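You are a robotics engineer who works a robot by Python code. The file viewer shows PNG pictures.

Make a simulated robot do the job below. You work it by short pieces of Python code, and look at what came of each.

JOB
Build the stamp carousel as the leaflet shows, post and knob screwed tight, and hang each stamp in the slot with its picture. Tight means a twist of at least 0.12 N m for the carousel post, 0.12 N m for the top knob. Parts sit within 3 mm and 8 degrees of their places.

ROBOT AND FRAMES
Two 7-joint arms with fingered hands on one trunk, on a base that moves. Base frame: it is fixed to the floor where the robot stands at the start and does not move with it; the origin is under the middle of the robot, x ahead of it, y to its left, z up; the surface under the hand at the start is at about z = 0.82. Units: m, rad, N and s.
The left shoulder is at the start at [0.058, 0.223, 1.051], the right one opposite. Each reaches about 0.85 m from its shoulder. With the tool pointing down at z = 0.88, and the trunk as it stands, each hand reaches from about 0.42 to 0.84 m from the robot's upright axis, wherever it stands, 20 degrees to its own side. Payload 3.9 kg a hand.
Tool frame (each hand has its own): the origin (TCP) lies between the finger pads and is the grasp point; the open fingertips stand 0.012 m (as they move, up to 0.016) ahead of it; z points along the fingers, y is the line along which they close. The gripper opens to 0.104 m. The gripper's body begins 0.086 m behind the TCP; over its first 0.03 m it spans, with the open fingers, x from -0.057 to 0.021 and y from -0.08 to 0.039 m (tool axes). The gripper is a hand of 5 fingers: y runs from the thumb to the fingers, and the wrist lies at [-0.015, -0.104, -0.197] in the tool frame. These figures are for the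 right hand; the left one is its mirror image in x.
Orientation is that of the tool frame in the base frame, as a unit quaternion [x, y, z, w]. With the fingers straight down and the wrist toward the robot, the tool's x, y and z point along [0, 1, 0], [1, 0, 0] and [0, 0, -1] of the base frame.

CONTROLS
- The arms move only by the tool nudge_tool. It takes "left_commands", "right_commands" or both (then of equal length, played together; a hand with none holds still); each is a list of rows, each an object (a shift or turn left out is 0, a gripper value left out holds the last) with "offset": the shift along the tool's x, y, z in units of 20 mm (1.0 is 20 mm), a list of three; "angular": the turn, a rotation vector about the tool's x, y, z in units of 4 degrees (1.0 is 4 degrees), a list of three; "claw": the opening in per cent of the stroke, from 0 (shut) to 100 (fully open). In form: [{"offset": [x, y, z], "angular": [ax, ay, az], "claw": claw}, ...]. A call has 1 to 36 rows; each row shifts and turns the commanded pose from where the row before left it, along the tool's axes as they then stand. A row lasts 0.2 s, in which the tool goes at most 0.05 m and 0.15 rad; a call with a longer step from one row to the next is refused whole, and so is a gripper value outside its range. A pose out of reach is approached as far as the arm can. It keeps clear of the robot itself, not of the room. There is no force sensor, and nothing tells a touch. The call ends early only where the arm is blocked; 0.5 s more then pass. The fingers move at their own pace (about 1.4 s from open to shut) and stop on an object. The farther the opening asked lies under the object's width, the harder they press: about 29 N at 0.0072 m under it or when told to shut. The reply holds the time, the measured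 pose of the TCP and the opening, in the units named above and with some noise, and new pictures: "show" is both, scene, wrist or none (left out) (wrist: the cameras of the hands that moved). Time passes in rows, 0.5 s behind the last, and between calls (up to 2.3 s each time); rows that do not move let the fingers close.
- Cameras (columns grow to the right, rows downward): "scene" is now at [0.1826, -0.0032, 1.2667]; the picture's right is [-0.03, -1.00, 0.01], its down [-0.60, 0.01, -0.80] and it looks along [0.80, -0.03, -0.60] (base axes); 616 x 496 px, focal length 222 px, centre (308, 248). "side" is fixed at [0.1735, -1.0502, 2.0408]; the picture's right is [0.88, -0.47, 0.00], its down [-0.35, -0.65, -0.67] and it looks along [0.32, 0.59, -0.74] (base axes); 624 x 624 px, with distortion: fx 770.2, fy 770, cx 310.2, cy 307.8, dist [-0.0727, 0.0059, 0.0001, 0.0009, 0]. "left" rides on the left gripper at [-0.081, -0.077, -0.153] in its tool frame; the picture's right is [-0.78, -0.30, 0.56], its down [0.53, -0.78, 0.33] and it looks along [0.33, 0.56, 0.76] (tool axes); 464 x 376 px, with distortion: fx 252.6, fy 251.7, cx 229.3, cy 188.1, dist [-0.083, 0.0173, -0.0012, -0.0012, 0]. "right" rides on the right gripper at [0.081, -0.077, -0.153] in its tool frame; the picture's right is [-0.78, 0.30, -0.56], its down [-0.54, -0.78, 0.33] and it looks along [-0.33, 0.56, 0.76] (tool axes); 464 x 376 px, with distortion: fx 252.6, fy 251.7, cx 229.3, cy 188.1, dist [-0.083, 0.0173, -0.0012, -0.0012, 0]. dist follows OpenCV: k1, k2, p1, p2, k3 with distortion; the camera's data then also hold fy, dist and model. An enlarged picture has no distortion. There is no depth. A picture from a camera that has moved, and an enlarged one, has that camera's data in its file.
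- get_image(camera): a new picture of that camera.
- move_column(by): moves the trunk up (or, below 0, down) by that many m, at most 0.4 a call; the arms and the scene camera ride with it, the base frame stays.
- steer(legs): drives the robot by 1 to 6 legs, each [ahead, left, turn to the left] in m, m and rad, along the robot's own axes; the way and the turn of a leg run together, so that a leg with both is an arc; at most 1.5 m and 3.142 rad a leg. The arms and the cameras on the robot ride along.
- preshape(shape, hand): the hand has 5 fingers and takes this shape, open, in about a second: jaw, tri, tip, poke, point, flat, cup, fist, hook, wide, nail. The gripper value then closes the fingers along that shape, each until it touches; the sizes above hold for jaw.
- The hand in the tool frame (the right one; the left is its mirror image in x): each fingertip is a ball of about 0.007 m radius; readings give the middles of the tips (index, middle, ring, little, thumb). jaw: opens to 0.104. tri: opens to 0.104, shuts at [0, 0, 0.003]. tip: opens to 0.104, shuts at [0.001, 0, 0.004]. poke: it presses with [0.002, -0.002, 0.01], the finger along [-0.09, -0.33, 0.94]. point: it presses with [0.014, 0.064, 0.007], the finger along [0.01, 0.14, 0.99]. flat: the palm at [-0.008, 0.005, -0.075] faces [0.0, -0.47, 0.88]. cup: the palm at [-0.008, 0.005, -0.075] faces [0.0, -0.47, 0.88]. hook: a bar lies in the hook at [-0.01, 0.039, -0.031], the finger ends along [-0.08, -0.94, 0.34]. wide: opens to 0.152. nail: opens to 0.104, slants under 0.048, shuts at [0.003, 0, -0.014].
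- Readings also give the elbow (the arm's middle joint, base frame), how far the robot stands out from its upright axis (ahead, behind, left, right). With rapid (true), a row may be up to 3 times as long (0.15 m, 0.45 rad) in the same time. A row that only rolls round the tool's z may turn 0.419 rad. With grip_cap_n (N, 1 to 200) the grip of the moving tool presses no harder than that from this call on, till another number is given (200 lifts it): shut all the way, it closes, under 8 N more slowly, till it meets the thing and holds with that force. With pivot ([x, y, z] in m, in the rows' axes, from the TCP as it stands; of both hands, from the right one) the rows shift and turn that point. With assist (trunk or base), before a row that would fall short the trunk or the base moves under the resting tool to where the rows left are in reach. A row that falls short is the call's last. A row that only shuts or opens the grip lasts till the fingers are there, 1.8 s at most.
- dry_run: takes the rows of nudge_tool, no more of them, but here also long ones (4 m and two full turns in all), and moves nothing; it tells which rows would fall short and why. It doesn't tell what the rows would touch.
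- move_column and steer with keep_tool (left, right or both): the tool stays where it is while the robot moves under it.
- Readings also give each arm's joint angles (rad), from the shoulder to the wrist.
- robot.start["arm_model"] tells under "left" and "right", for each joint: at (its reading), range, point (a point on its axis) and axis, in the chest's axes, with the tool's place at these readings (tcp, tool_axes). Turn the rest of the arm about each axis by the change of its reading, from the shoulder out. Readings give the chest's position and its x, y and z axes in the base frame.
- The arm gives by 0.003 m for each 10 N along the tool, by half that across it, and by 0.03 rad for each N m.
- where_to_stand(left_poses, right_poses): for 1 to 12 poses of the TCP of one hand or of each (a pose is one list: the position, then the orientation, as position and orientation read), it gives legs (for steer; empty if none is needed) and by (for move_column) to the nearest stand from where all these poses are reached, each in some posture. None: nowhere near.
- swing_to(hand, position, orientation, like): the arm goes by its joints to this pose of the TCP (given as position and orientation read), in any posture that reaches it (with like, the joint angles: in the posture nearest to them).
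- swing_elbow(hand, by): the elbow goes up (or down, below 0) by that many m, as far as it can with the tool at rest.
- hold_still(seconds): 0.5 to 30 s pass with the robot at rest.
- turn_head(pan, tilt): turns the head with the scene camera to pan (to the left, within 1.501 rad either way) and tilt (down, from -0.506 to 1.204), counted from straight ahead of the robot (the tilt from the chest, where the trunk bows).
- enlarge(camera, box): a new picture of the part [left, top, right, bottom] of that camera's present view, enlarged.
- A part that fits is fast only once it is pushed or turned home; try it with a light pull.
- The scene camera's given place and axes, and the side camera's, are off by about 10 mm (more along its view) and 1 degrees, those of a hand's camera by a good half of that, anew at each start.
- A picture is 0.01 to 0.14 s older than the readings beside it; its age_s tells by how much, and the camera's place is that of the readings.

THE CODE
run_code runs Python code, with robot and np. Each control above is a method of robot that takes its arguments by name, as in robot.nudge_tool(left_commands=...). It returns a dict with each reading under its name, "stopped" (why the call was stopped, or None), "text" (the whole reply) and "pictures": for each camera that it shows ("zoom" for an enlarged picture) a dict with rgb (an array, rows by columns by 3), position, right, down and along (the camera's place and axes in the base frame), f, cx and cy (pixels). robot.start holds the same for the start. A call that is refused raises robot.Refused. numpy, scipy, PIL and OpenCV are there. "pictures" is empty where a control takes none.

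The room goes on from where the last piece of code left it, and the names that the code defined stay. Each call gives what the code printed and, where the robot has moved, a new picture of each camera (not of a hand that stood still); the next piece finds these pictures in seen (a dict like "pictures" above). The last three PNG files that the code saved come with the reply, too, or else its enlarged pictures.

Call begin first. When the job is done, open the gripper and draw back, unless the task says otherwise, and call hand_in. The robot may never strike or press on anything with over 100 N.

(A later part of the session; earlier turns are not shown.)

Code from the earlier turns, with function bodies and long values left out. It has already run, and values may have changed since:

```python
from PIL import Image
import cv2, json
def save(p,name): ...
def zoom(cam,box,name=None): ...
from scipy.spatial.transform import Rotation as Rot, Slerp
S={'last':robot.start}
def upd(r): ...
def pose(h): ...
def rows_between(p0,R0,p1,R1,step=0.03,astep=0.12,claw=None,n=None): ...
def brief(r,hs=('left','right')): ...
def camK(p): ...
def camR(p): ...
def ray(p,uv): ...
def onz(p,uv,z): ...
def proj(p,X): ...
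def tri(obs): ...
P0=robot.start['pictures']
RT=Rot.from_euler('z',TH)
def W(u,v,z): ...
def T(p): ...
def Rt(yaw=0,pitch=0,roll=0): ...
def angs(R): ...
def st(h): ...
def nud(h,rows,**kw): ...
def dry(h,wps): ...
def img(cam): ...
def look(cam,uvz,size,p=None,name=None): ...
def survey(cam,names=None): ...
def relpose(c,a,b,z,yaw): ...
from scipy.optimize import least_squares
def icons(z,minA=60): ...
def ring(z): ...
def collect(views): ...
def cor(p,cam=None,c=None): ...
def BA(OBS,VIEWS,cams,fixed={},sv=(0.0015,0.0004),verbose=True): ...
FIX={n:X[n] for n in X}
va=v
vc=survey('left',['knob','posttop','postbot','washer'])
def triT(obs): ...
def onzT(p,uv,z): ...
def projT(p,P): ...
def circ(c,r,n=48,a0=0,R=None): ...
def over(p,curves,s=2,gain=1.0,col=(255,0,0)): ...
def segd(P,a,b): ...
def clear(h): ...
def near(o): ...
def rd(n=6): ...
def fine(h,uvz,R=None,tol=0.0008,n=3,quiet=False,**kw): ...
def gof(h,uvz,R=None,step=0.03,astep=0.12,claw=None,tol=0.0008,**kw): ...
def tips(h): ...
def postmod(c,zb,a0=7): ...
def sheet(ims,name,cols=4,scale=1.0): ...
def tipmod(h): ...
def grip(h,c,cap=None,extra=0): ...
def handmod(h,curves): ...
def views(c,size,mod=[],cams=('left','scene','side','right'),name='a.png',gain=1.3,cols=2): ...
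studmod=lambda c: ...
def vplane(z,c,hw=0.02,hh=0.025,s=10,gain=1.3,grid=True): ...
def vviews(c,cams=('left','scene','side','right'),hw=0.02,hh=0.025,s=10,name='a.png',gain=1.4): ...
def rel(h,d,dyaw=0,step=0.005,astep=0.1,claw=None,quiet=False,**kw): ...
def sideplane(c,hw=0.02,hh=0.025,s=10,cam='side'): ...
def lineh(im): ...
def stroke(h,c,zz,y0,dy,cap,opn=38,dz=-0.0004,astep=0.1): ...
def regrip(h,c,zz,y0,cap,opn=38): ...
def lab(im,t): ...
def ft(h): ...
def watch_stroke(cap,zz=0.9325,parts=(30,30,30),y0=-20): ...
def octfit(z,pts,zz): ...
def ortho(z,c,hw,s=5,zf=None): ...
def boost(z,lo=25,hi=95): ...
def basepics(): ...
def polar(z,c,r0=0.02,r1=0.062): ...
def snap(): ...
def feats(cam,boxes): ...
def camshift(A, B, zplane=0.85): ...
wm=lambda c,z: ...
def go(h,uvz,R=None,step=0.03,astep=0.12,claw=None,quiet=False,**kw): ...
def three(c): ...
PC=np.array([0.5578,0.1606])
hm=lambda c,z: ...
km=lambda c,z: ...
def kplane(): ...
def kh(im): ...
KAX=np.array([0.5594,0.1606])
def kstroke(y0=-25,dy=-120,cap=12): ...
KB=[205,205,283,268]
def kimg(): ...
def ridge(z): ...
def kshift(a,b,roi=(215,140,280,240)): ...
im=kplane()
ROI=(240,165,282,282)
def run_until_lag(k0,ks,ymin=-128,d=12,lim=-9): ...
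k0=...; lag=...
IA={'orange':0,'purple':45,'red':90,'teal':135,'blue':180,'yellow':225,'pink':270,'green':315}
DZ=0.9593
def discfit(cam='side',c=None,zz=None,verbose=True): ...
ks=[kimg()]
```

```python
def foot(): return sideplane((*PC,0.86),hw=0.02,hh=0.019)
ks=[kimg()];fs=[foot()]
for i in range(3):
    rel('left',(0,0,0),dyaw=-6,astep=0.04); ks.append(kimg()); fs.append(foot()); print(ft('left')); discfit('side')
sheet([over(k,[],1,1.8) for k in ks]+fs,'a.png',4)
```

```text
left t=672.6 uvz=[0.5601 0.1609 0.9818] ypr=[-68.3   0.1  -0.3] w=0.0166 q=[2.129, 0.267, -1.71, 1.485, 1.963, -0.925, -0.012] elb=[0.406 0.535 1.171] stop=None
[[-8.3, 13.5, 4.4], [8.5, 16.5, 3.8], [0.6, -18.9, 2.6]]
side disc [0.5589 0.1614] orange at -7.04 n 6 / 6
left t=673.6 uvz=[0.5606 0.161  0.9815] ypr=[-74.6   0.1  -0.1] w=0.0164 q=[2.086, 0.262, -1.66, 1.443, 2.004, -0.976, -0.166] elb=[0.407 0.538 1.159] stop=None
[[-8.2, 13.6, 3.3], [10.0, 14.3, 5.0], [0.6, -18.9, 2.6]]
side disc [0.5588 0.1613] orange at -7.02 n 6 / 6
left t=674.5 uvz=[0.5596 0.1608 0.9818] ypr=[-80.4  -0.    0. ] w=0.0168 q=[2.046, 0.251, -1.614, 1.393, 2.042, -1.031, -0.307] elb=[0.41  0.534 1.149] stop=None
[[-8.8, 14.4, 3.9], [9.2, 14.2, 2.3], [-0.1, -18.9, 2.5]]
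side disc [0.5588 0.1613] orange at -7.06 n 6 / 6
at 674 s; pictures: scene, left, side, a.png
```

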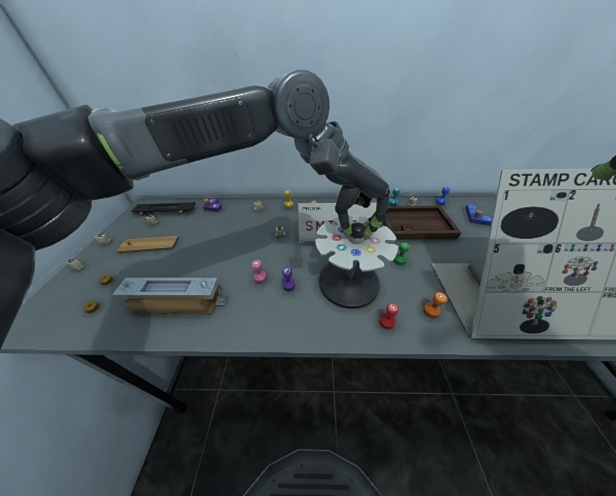

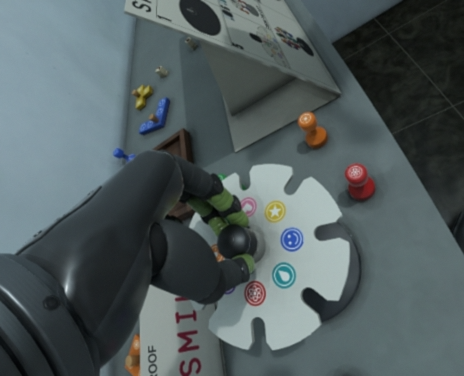

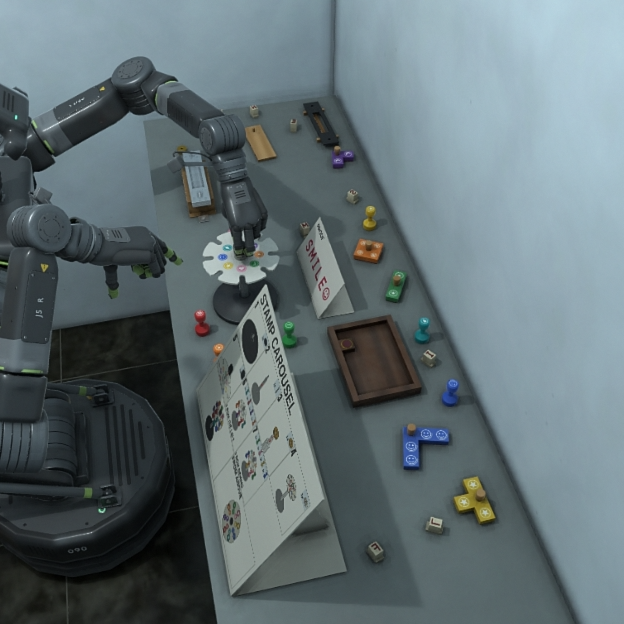

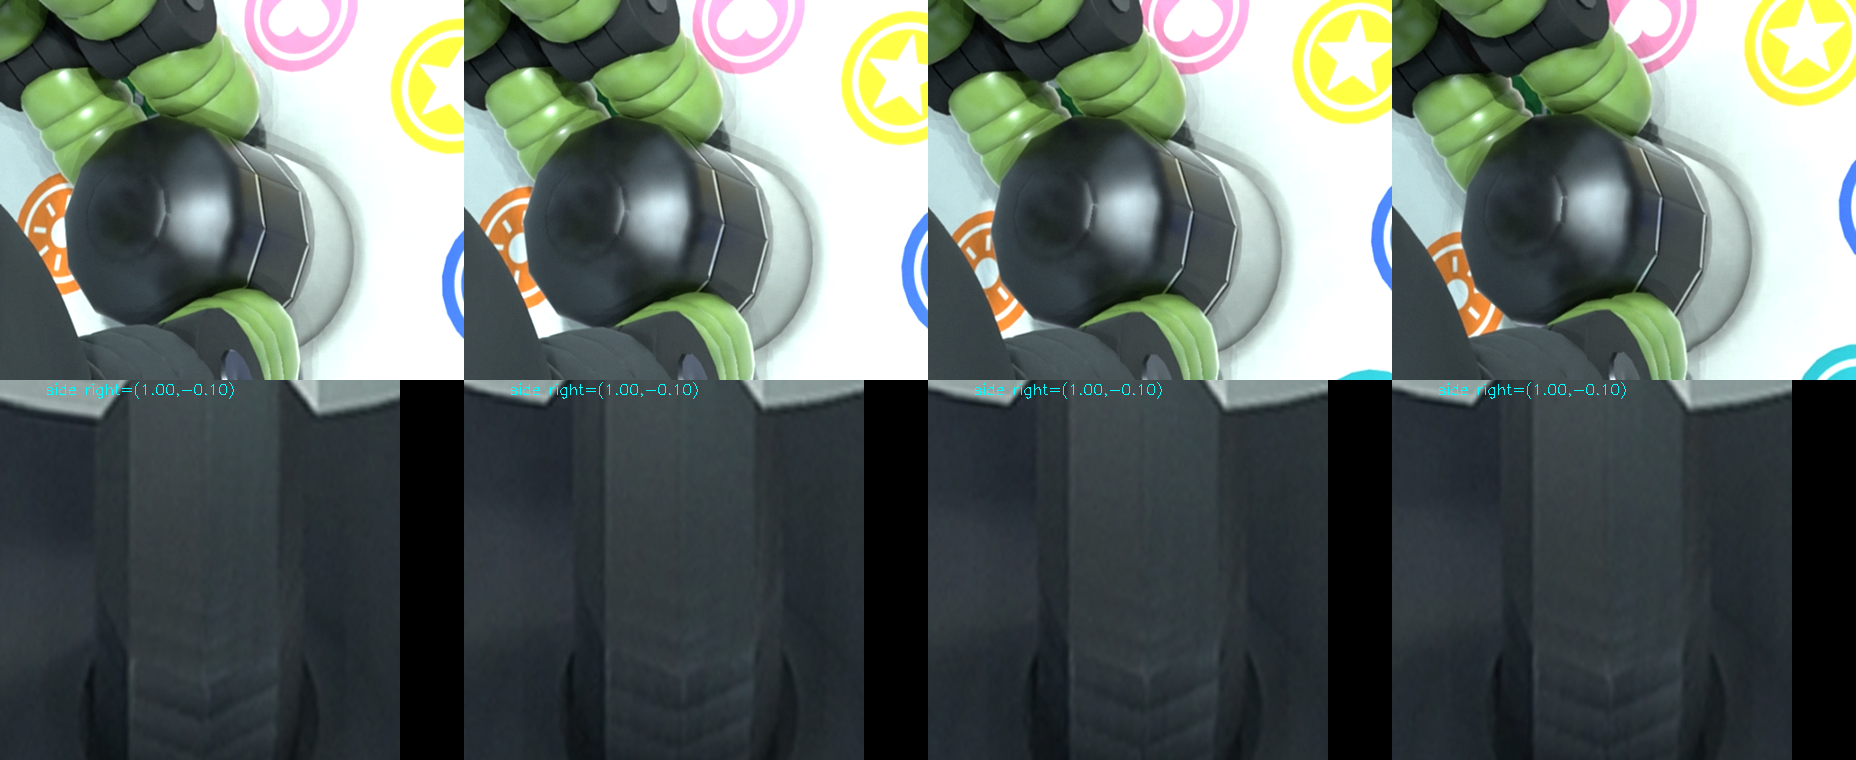

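```python
def camshift(A,B,zp):
    rows=[];rhs=[]
    for a,b,zplane in zip(A,B,zp):
        g0=cv2.cvtColor(np.asarray(a['rgb']).astype('uint8'),cv2.COLOR_RGB2GRAY);g1=cv2.cvtColor(np.asarray(b['rgb']).astype('uint8'),cv2.COLOR_RGB2GRAY)
        p0=cv2.goodFeaturesToTrack(g0,40,0.08,8)
        if p0 is None: continue
        p1,ok,_=cv2.calcOpticalFlowPyrLK(g0,g1,p0,None,winSize=(25,25),maxLevel=3)
        q=cor(a);Rc=camR(q)
        for x0,x1,k in zip(p0[:,0],p1[:,0],ok[:,0]):
            if not k: continue
            X=onz(q,x0,zplane); Xc=(X-q['position'])@Rc
            if not 0.1<Xc[2]<3: continue
            J=np.array([[1,0,-Xc[0]/Xc[2]],[0,1,-Xc[1]/Xc[2]]])/Xc[2]
            d=X-q['position']; Sk=np.array([[0,-d[2],d[1]],[d[2],0,-d[0]],[-d[1],d[0],0]])
            rows.append(np.c_[J@Rc.T@Sk,-J@Rc.T]); rhs.append((x1-x0)/a['f'])
    Am=np.vstack(rows);bm=np.concatenate(rhs)
    x=least_squares(lambda x:(Am@x-bm)/3e-4,np.zeros(6),loss='soft_l1',x_scale=1e-3).x
    s=least_squares(lambda x:(Am@x-bm)/3e-4,x,loss='cauchy',x_scale=1e-3)
    return np.degrees(T(s.x[:3])),T(s.x[3:])*1000,len(bm)//2,np.median(np.abs(s.fun))
BX=[[290,100,385,210],[140,305,215,375],[110,60,200,140],[370,20,460,110]];ZP=[0.87,0.87,0.83,0.0]
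A=feats('left',BX); st('left')
nud('left',[{'claw':45},{},{},{}]); st('left')
B=feats('left',BX)
print(camshift(A,B,ZP)); discfit('side')
sheet(A+B,'a.png',4)
```

```text
left t=674.5 uvz=[0.5596 0.1608 0.9818] ypr=[-80.4  -0.    0. ] w=0.0168 q=[2.046, 0.251, -1.614, 1.393, 2.042, -1.031, -0.307] elb=[0.41  0.534 1.149] stop=None
left t=676.4 uvz=[0.5587 0.159  0.9823] ypr=[-81.2   0.1  -0.2] w=0.0464 q=[2.044, 0.248, -1.609, 1.386, 2.049, -1.04, -0.323] elb=[0.414 0.531 1.147] stop=None
(array([ 0.0351,  0.0884, -0.811 ]), array([-0.032 , -0.0051,  0.9796]), 101, np.float64(0.43599253163911783))
side disc [0.5588 0.1614] orange at -7.08 n 5 / 5
at 676 s; pictures: scene, left, side, a.png
```

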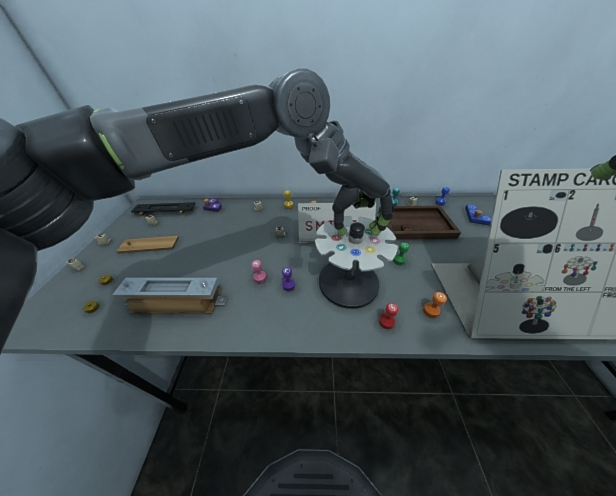

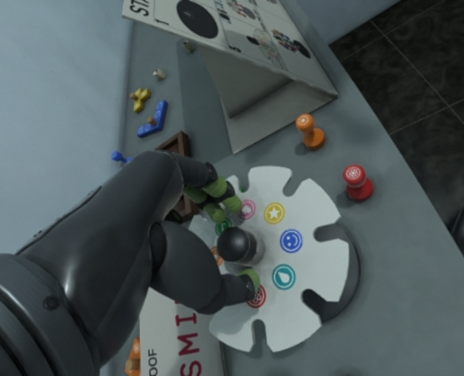

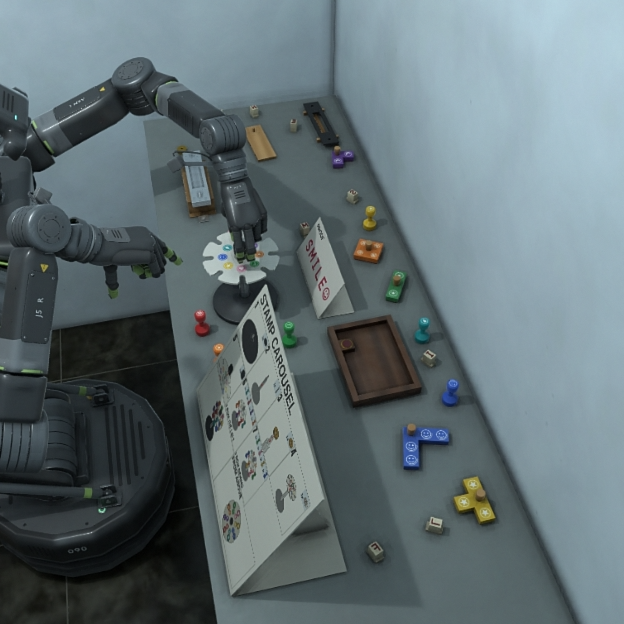

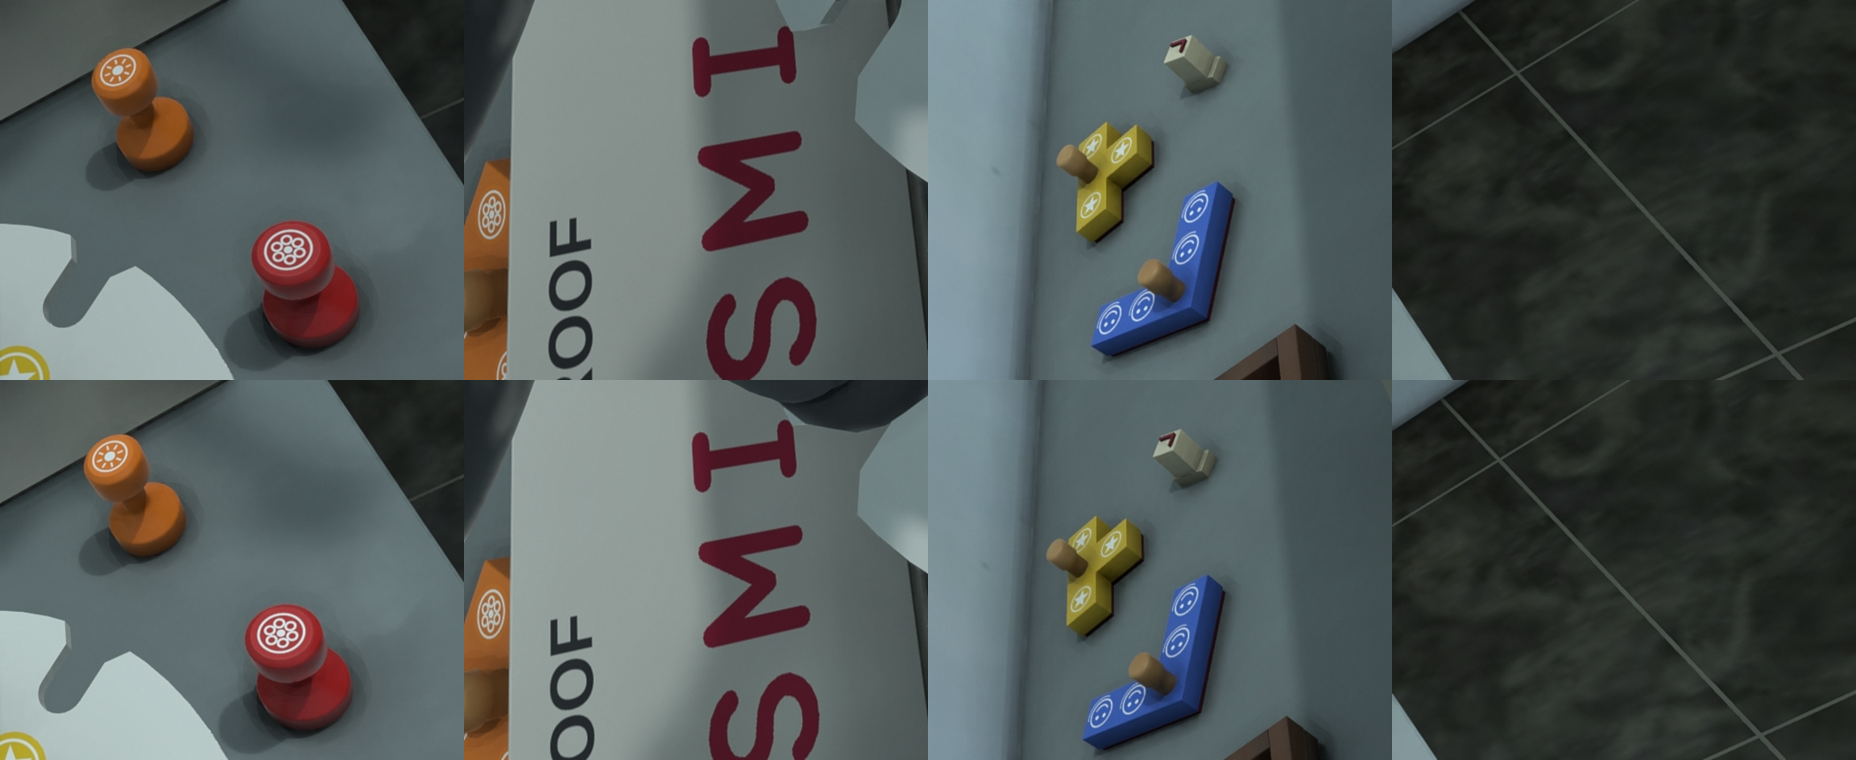

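```python
rel('left',(0,0,0.07),step=0.015)
go('left',(0.56,0.30,1.06),Rt(-50))
res=[discfit(c) for c in ('side','scene','right','left')]
PC=np.mean([r[0] for r in res],0); DA=np.mean([r[1] for r in res]); print(PC,DA)
z=look('left',(*PC,DZ),0.2)
im=ortho(z,(*PC,DZ),0.09,5)
for n,a in IA.items():
    d=np.array([np.cos(np.radians(a+DA)),np.sin(np.radians(a+DA))])*0.06
    cv2.circle(im,(int((450-d[1]*5000)*16),int((450-d[0]*5000)*16)),int(0.0055*5000*16),(255,0,0),1,cv2.LINE_AA,4)
Image.fromarray(im).save('a.png')
sp=T(FIX['s_red'])
zs=vviews((*sp[:2],0.85),name='b.png',hh=0.045,hw=0.025,s=10,cams=('scene','side','right'))
zs=vviews((*PC,0.972),name='c.png',hh=0.025,hw=0.025,s=10)
def vline(obs):
    A=[];b=[]
    for p,uv in obs:
        o,v=ray(cor(p),uv);o=T(o);v=T(v);n=np.array([v[1],-v[0]]);n/=np.linalg.norm(n);A.append(n);b.append(n@o[:2])
    s=np.linalg.lstsq(np.array(A),np.array(b),rcond=None)[0]; return s,np.array(A)@s-b
print('corner',vline([(dict(P0['side'],cam='side'),(333,50)),(dict(va['full'],cam='left'),(280,45)),(dict(vc['full'],cam='left'),(297,40)),(dict(P0['scene'],cam='scene'),(120,100))]))
```

```text
left t=678.1 uvz=[0.5598 0.1592 1.05  ] ypr=[-81.2   0.   -0.2] w=0.0464 q=[2.14, 0.206, -1.55, 1.26, 2.133, -1.171, -0.351] elb=[0.406 0.518 1.179] stop=None
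left t=679.7 uvz=[0.5588 0.2994 1.0618] ypr=[-49.7   0.    0.2] w=0.0467 q=[2.332, 0.604, -1.717, 1.665, 1.944, -1.086, 0.208] elb=[0.34  0.641 1.206] stop=None
side disc [0.5588 0.1614] orange at -6.99 n 7 / 7
scene disc [0.5577 0.1626] orange at -7.05 n 7 / 7
right disc [0.558  0.1624] orange at -7.06 n 6 / 6
left disc [0.5596 0.1636] orange at -6.94 n 7 / 7
[0.5585 0.1625] -7.013323665694572
corner (array([0.9518, 0.9514]), array([ 0.001 , -0.0005, -0.0024,  0.002 ]))
at 680 s; pictures: scene, left, side, a.png, b.png, c.png
```

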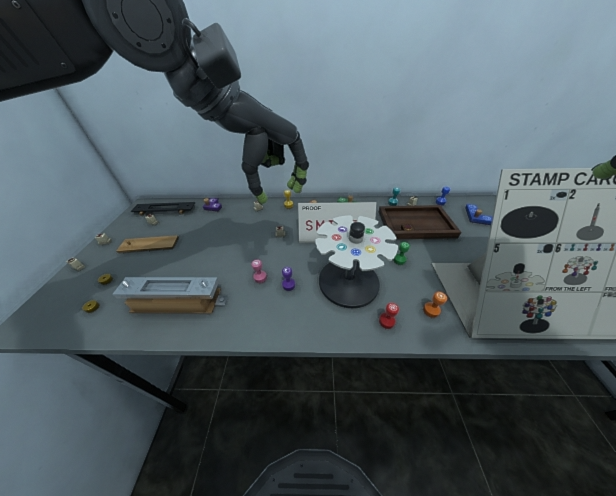

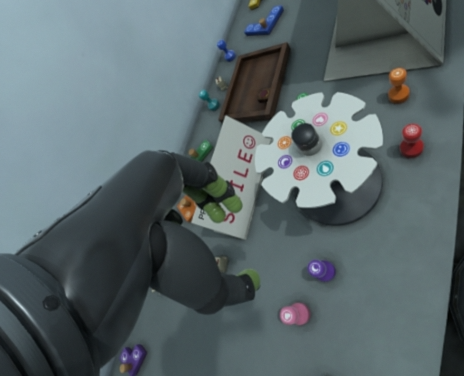

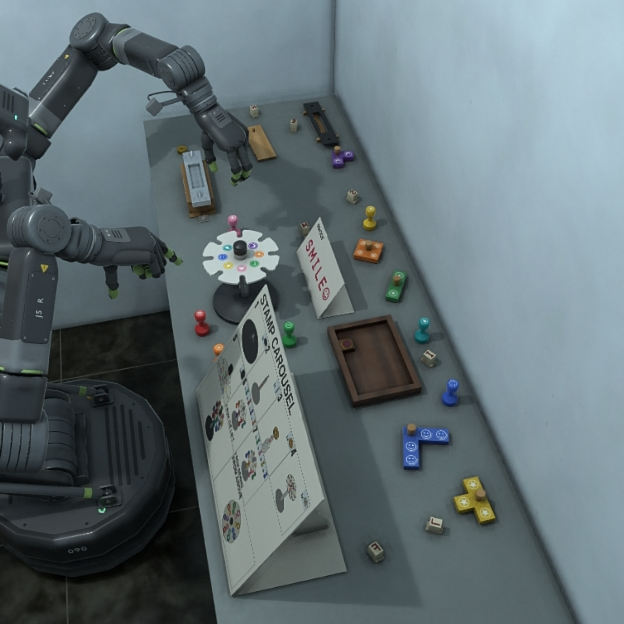

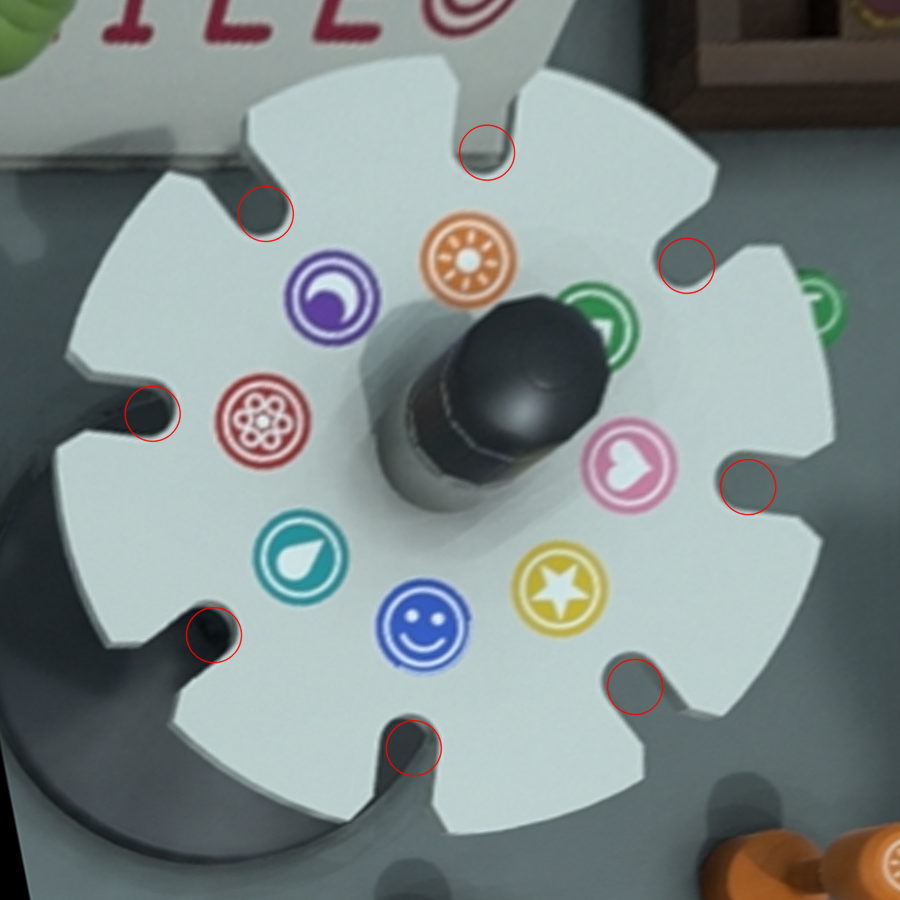

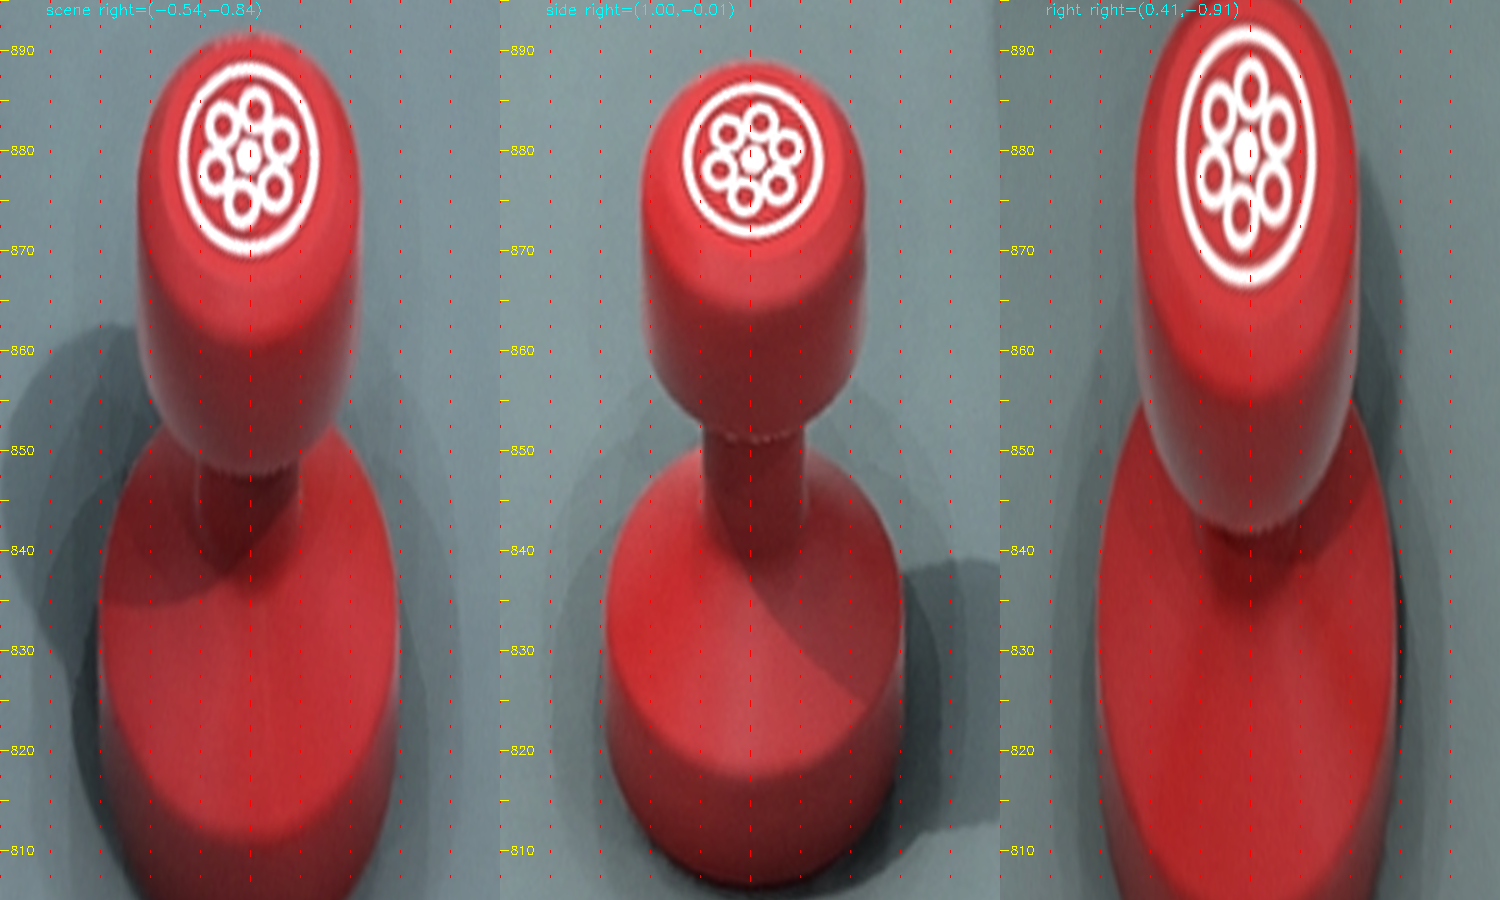

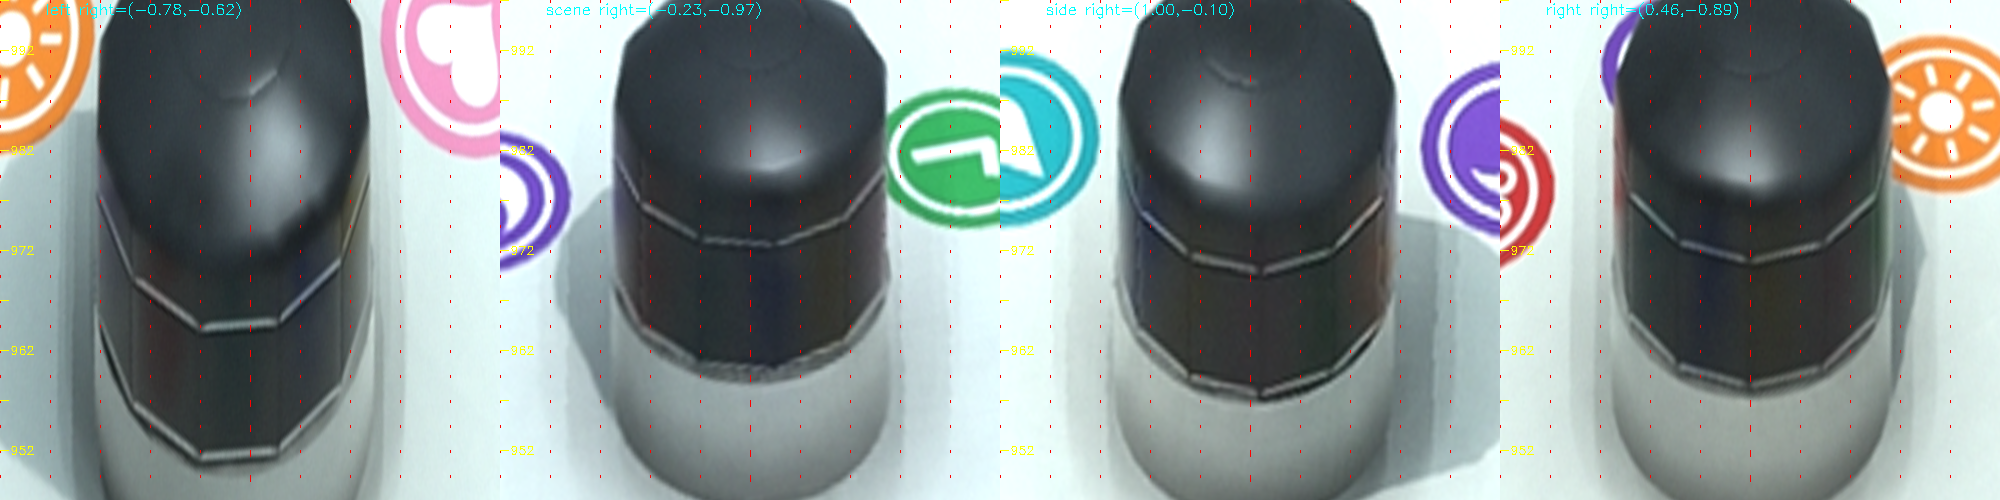

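```python
st('left');st('right')
a=img('scene');b=img('side');c=img('left');d=img('right')
sheet([a,b,c,d],'a.png',2)
print(S['last'].keys())
```

```text
left t=679.7 uvz=[0.5588 0.2994 1.0618] ypr=[-49.7   0.    0.2] w=0.0467 q=[2.332, 0.604, -1.717, 1.665, 1.944, -1.086, 0.208] elb=[0.34  0.641 1.206] stop=None
right t=679.7 uvz=[ 0.3811 -0.0409  1.1394] ypr=[14.9 10.1  0.1] w=0.0989 q=[2.592, 1.388, -1.325, 2.204, 1.878, -1.662, 0.686] elb=[ 0.158 -0.295  1.112] stop=None
dict_keys(['stopped', 'text', 'time_s', 'left_position', 'left_orientation', 'left_gripper_width', 'left_shape', 'left_fingertips', 'left_joint angles', 'left_elbow', 'right_position', 'right_orientation', 'right_gripper_width', 'right_shape', 'right_fingertips', 'right_joint angles', 'right_elbow', "left joints allow a turn about the tool's z of", 'trunk travel left (down, up)', 'robot x, y, heading', 'stands out', 'chest position', 'chest axes', 'head pan, tilt', 'pictures'])
at 680 s; pictures: a.png
```

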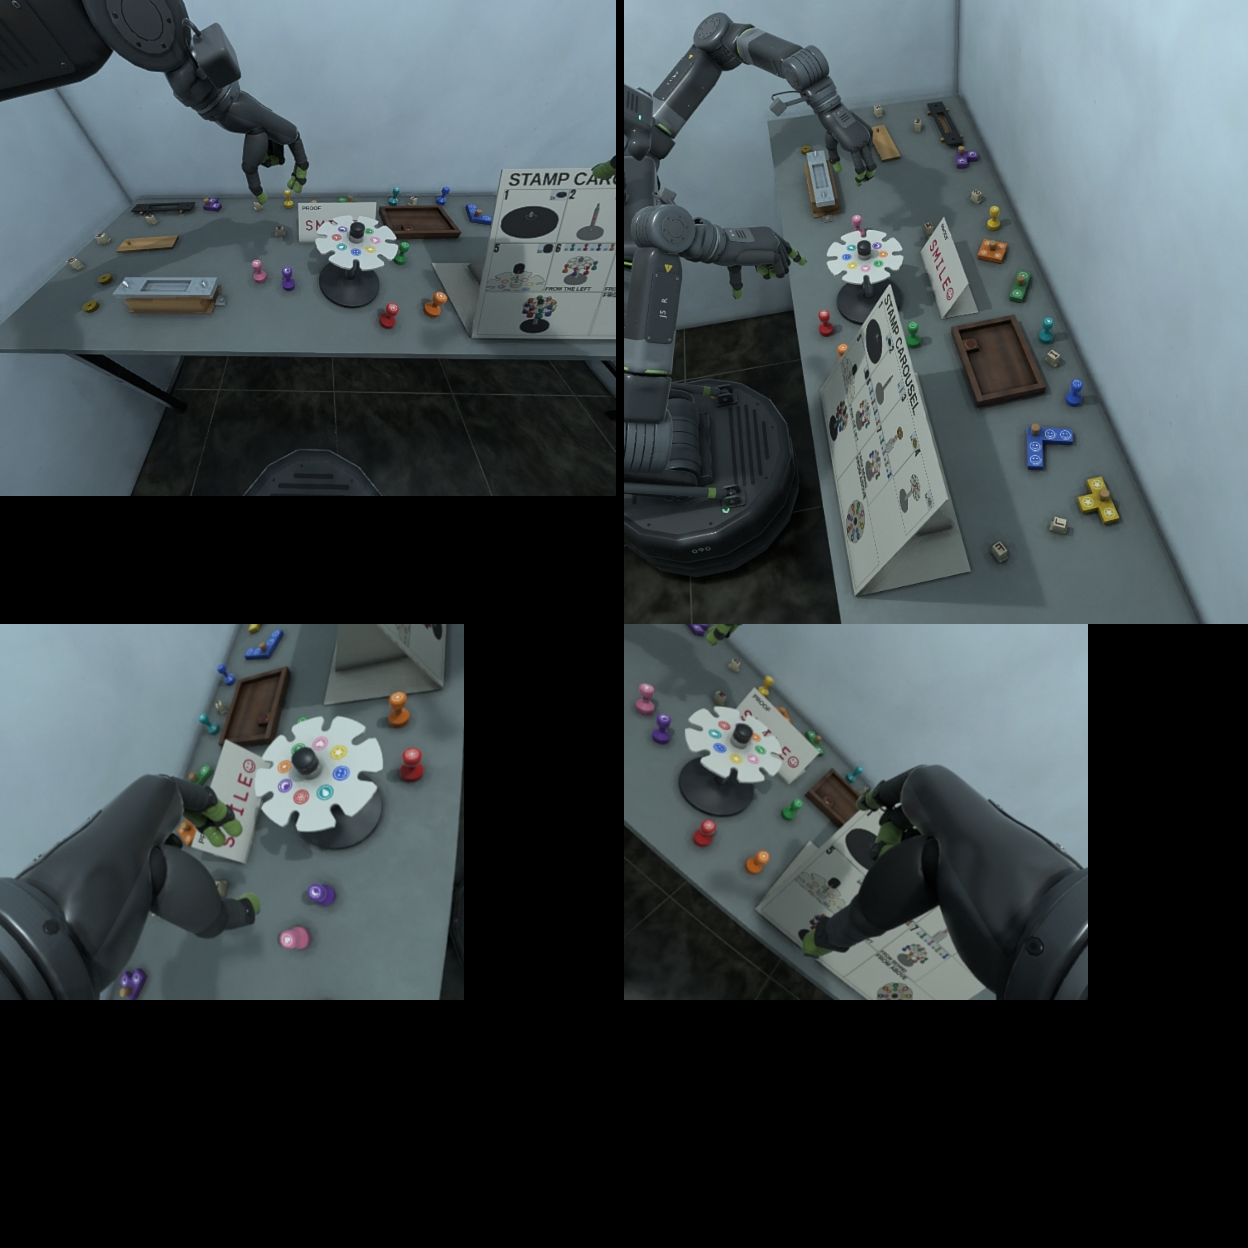

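```python
zs=[]
for c in [(0.90,-0.11,0.84),(0.90,0.33,0.84)]:
    for cam in ['side','scene']:
        z=look(cam,c,0.25); zs.append(z)
lines=[np.array([[u,v,0.82] for v in np.linspace(-0.3,0.5,30)]+[[u,v,0.82] for v in np.linspace(0.5,-0.3,30)]) for u in [0.92,0.94,0.96]]
sheet([over(z,[l[:30:3][i:i+1] for l in lines for i in range(10)],1.5,1.5) for z in zs],'a.png',2)
print(S['last']['robot x, y, heading'],S['last']['trunk travel left (down, up)'],S['last']['stands out'],T(S['last']['chest position']),S['last']['chest axes'])
print({k:T(v) for k,v in FIX.items()})
```

```text
[0.1126, 0.2272, -0.265] [-0.175, 0.216] [0.572, 0.424, 0.461, 0.612] [0.0707 0.2454 1.0572] [[0.9515, -0.2581, -0.1673], [0.262, 0.9651, 0.0012], [0.1612, -0.045, 0.9859]]
{'i_blue': array([0.6785, 0.4756, 0.8259]), 'i_green': array([0.7467, 0.4688, 0.8258]), 'i_orange': array([0.7495, 0.497 , 0.8259]), 'i_pink': array([0.7247, 0.4508, 0.8258]), 'i_purple': array([0.7315, 0.5189, 0.826 ]), 'i_red': array([0.7033, 0.5217, 0.8259]), 'i_teal': array([0.6813, 0.5038, 0.8259]), 'i_yellow': array([0.6964, 0.4536, 0.8259]), 's_pink': array([0.5694, 0.3727, 0.8789]), 's_purple': array([0.5473, 0.302 , 0.8789]), 's_yellow': array([0.8856, 0.3309, 0.8788]), 's_green': array([0.6282, 0.0255, 0.8783]), 's_orange': array([0.4829, 0.0005, 0.8792]), 's_red': array([0.4578, 0.0976, 0.8792]), 's_teal': array([ 0.8976, -0.0265,  0.877 ])}
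at 680 s; pictures: a.png
```

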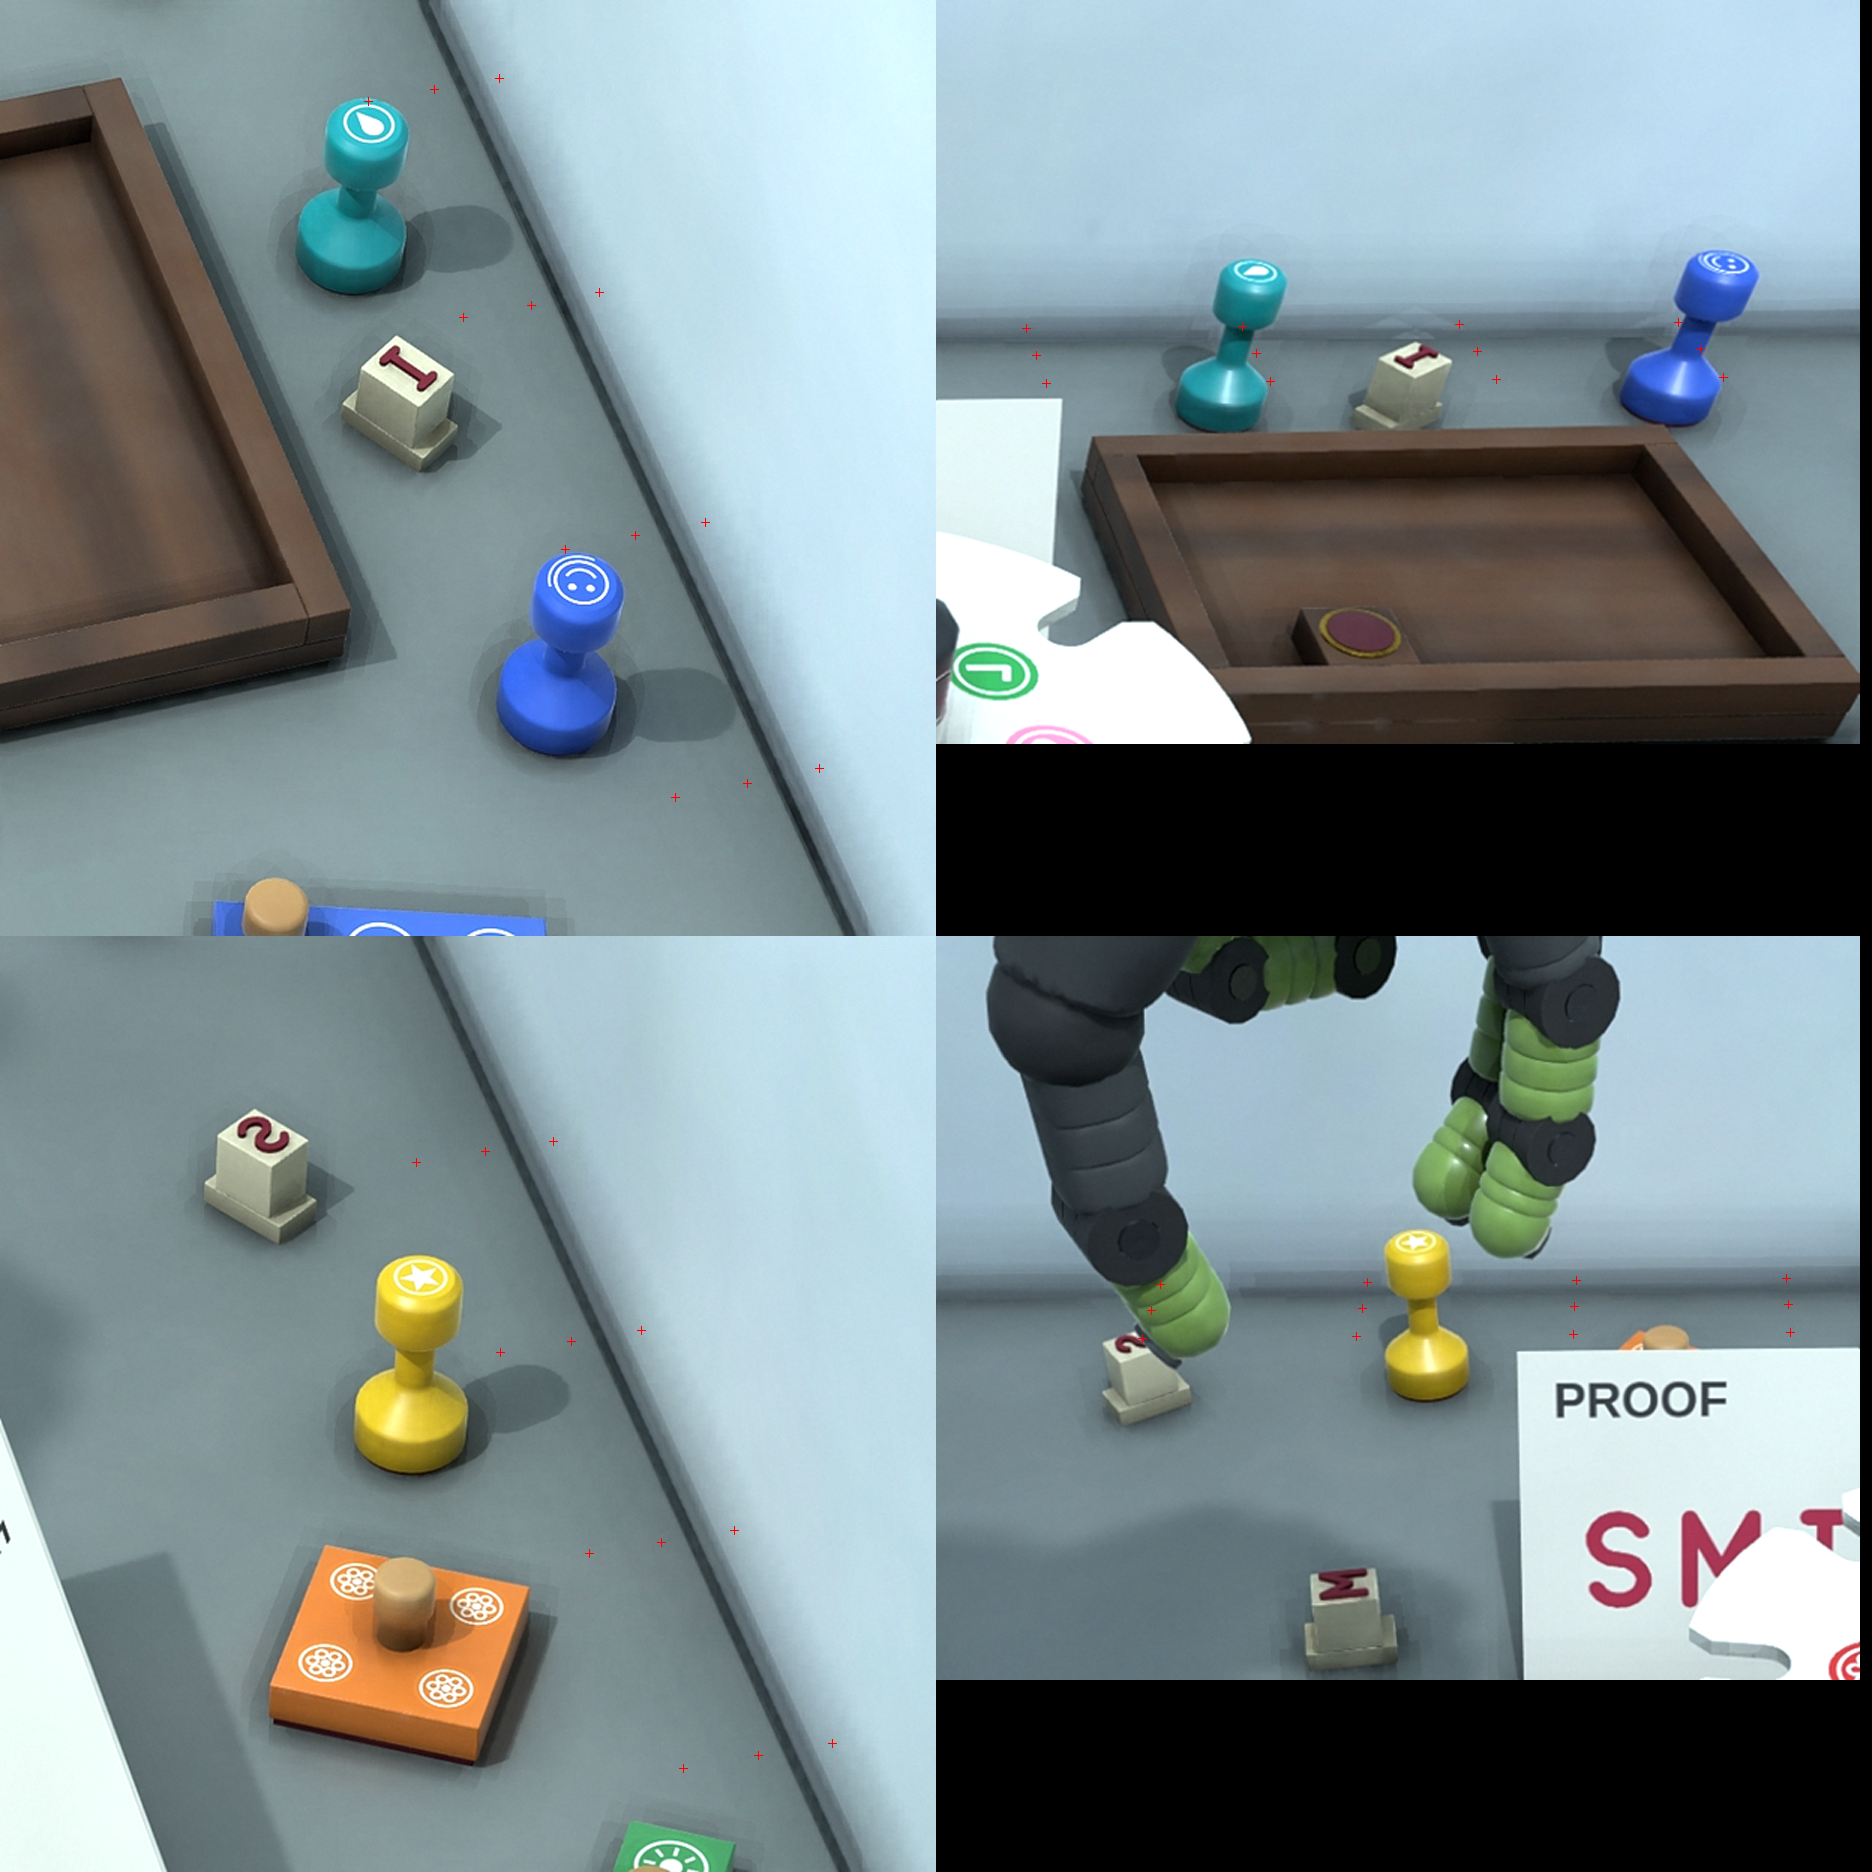

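```python
SP={'teal':(0.8976,-0.0265),'blue':(0.897,-0.18),'yellow':(0.8856,0.3309)}
ims=[]
for n,c in SP.items():
    obs=[]
    for cam in ['side','scene','left','right']:
        z=look(cam,(*c,0.879),0.05)
        if z is None: continue
        uv=ring(z)
        print(n,cam,None if uv is None else onzT(z,uv,0.879))
        if uv is not None: obs.append((z,uv))
        ims.append(over(z,[circ((*c,0.879),0.007)],1,1.4))
    if len(obs)>1: print(n,triT(obs))
sheet(ims,'a.png',4,0.7)
def P7(uvz,R): return list(W(*uvz))+list(R.as_quat())
def lean(yaw,l,dirn=180):
    # hand body leans by l deg toward table direction dirn
    ax=np.array([-np.sin(np.radians(dirn)),np.cos(np.radians(dirn)),0])
    return RT*Rot.from_rotvec(ax*np.radians(l))*RT.inv()*Rt(yaw)
for yaw,l in [(-90,20),(-90,25),(-70,25),(-60,20)]:
    R=lean(yaw,l)
    print(yaw,l,angs(R),T(R.apply([0,0,1])))
    r=robot.where_to_stand(left_poses=[P7((0.8976,-0.0265,0.875),R),P7((0.8976,-0.0265,1.02),R)]); print(r['text'])
```

```text
teal side [0.8563 0.0623 0.879 ]
teal scene None
teal left None
teal right [ 0.8948 -0.0252  0.879 ]
teal (array([ 0.8232, -0.0113,  0.9403]), [0.0165, 0.0165])
blue side [ 0.8974 -0.1855  0.879 ]
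blue scene [ 0.7883 -0.2118  0.879 ]
blue left [ 0.8095 -0.2014  0.879 ]
blue right None
blue (array([ 0.8455, -0.2225,  0.8744]), [0.0554, 0.0337, 0.0224])
yellow side [0.8485 0.1807 0.879 ]
yellow scene None
yellow left None
yellow right None
-90 20 [-90.  -0.  20.] [ 0.342  -0.     -0.9397]
legs: [[0.225, -0.225, 0.0], [0.0, 0.0, -0.262]]
by: 0.0
-90 25 [-90.  -0.  25.] [ 0.4226 -0.     -0.9063]
legs: [[0.225, -0.225, 0.0], [0.0, 0.0, -0.262]]
by: 0.0
-70 25 [-71.7439   8.3109  23.6624] [ 0.4226 -0.     -0.9063]
legs: [[0.225, -0.225, 0.0]]
by: 0.0
-60 20 [-61.5188   9.8466  17.4952] [ 0.342  -0.     -0.9397]
legs: [[0.225, -0.225, 0.0]]
by: 0.0
at 680 s; pictures: scene, side, a.png
```

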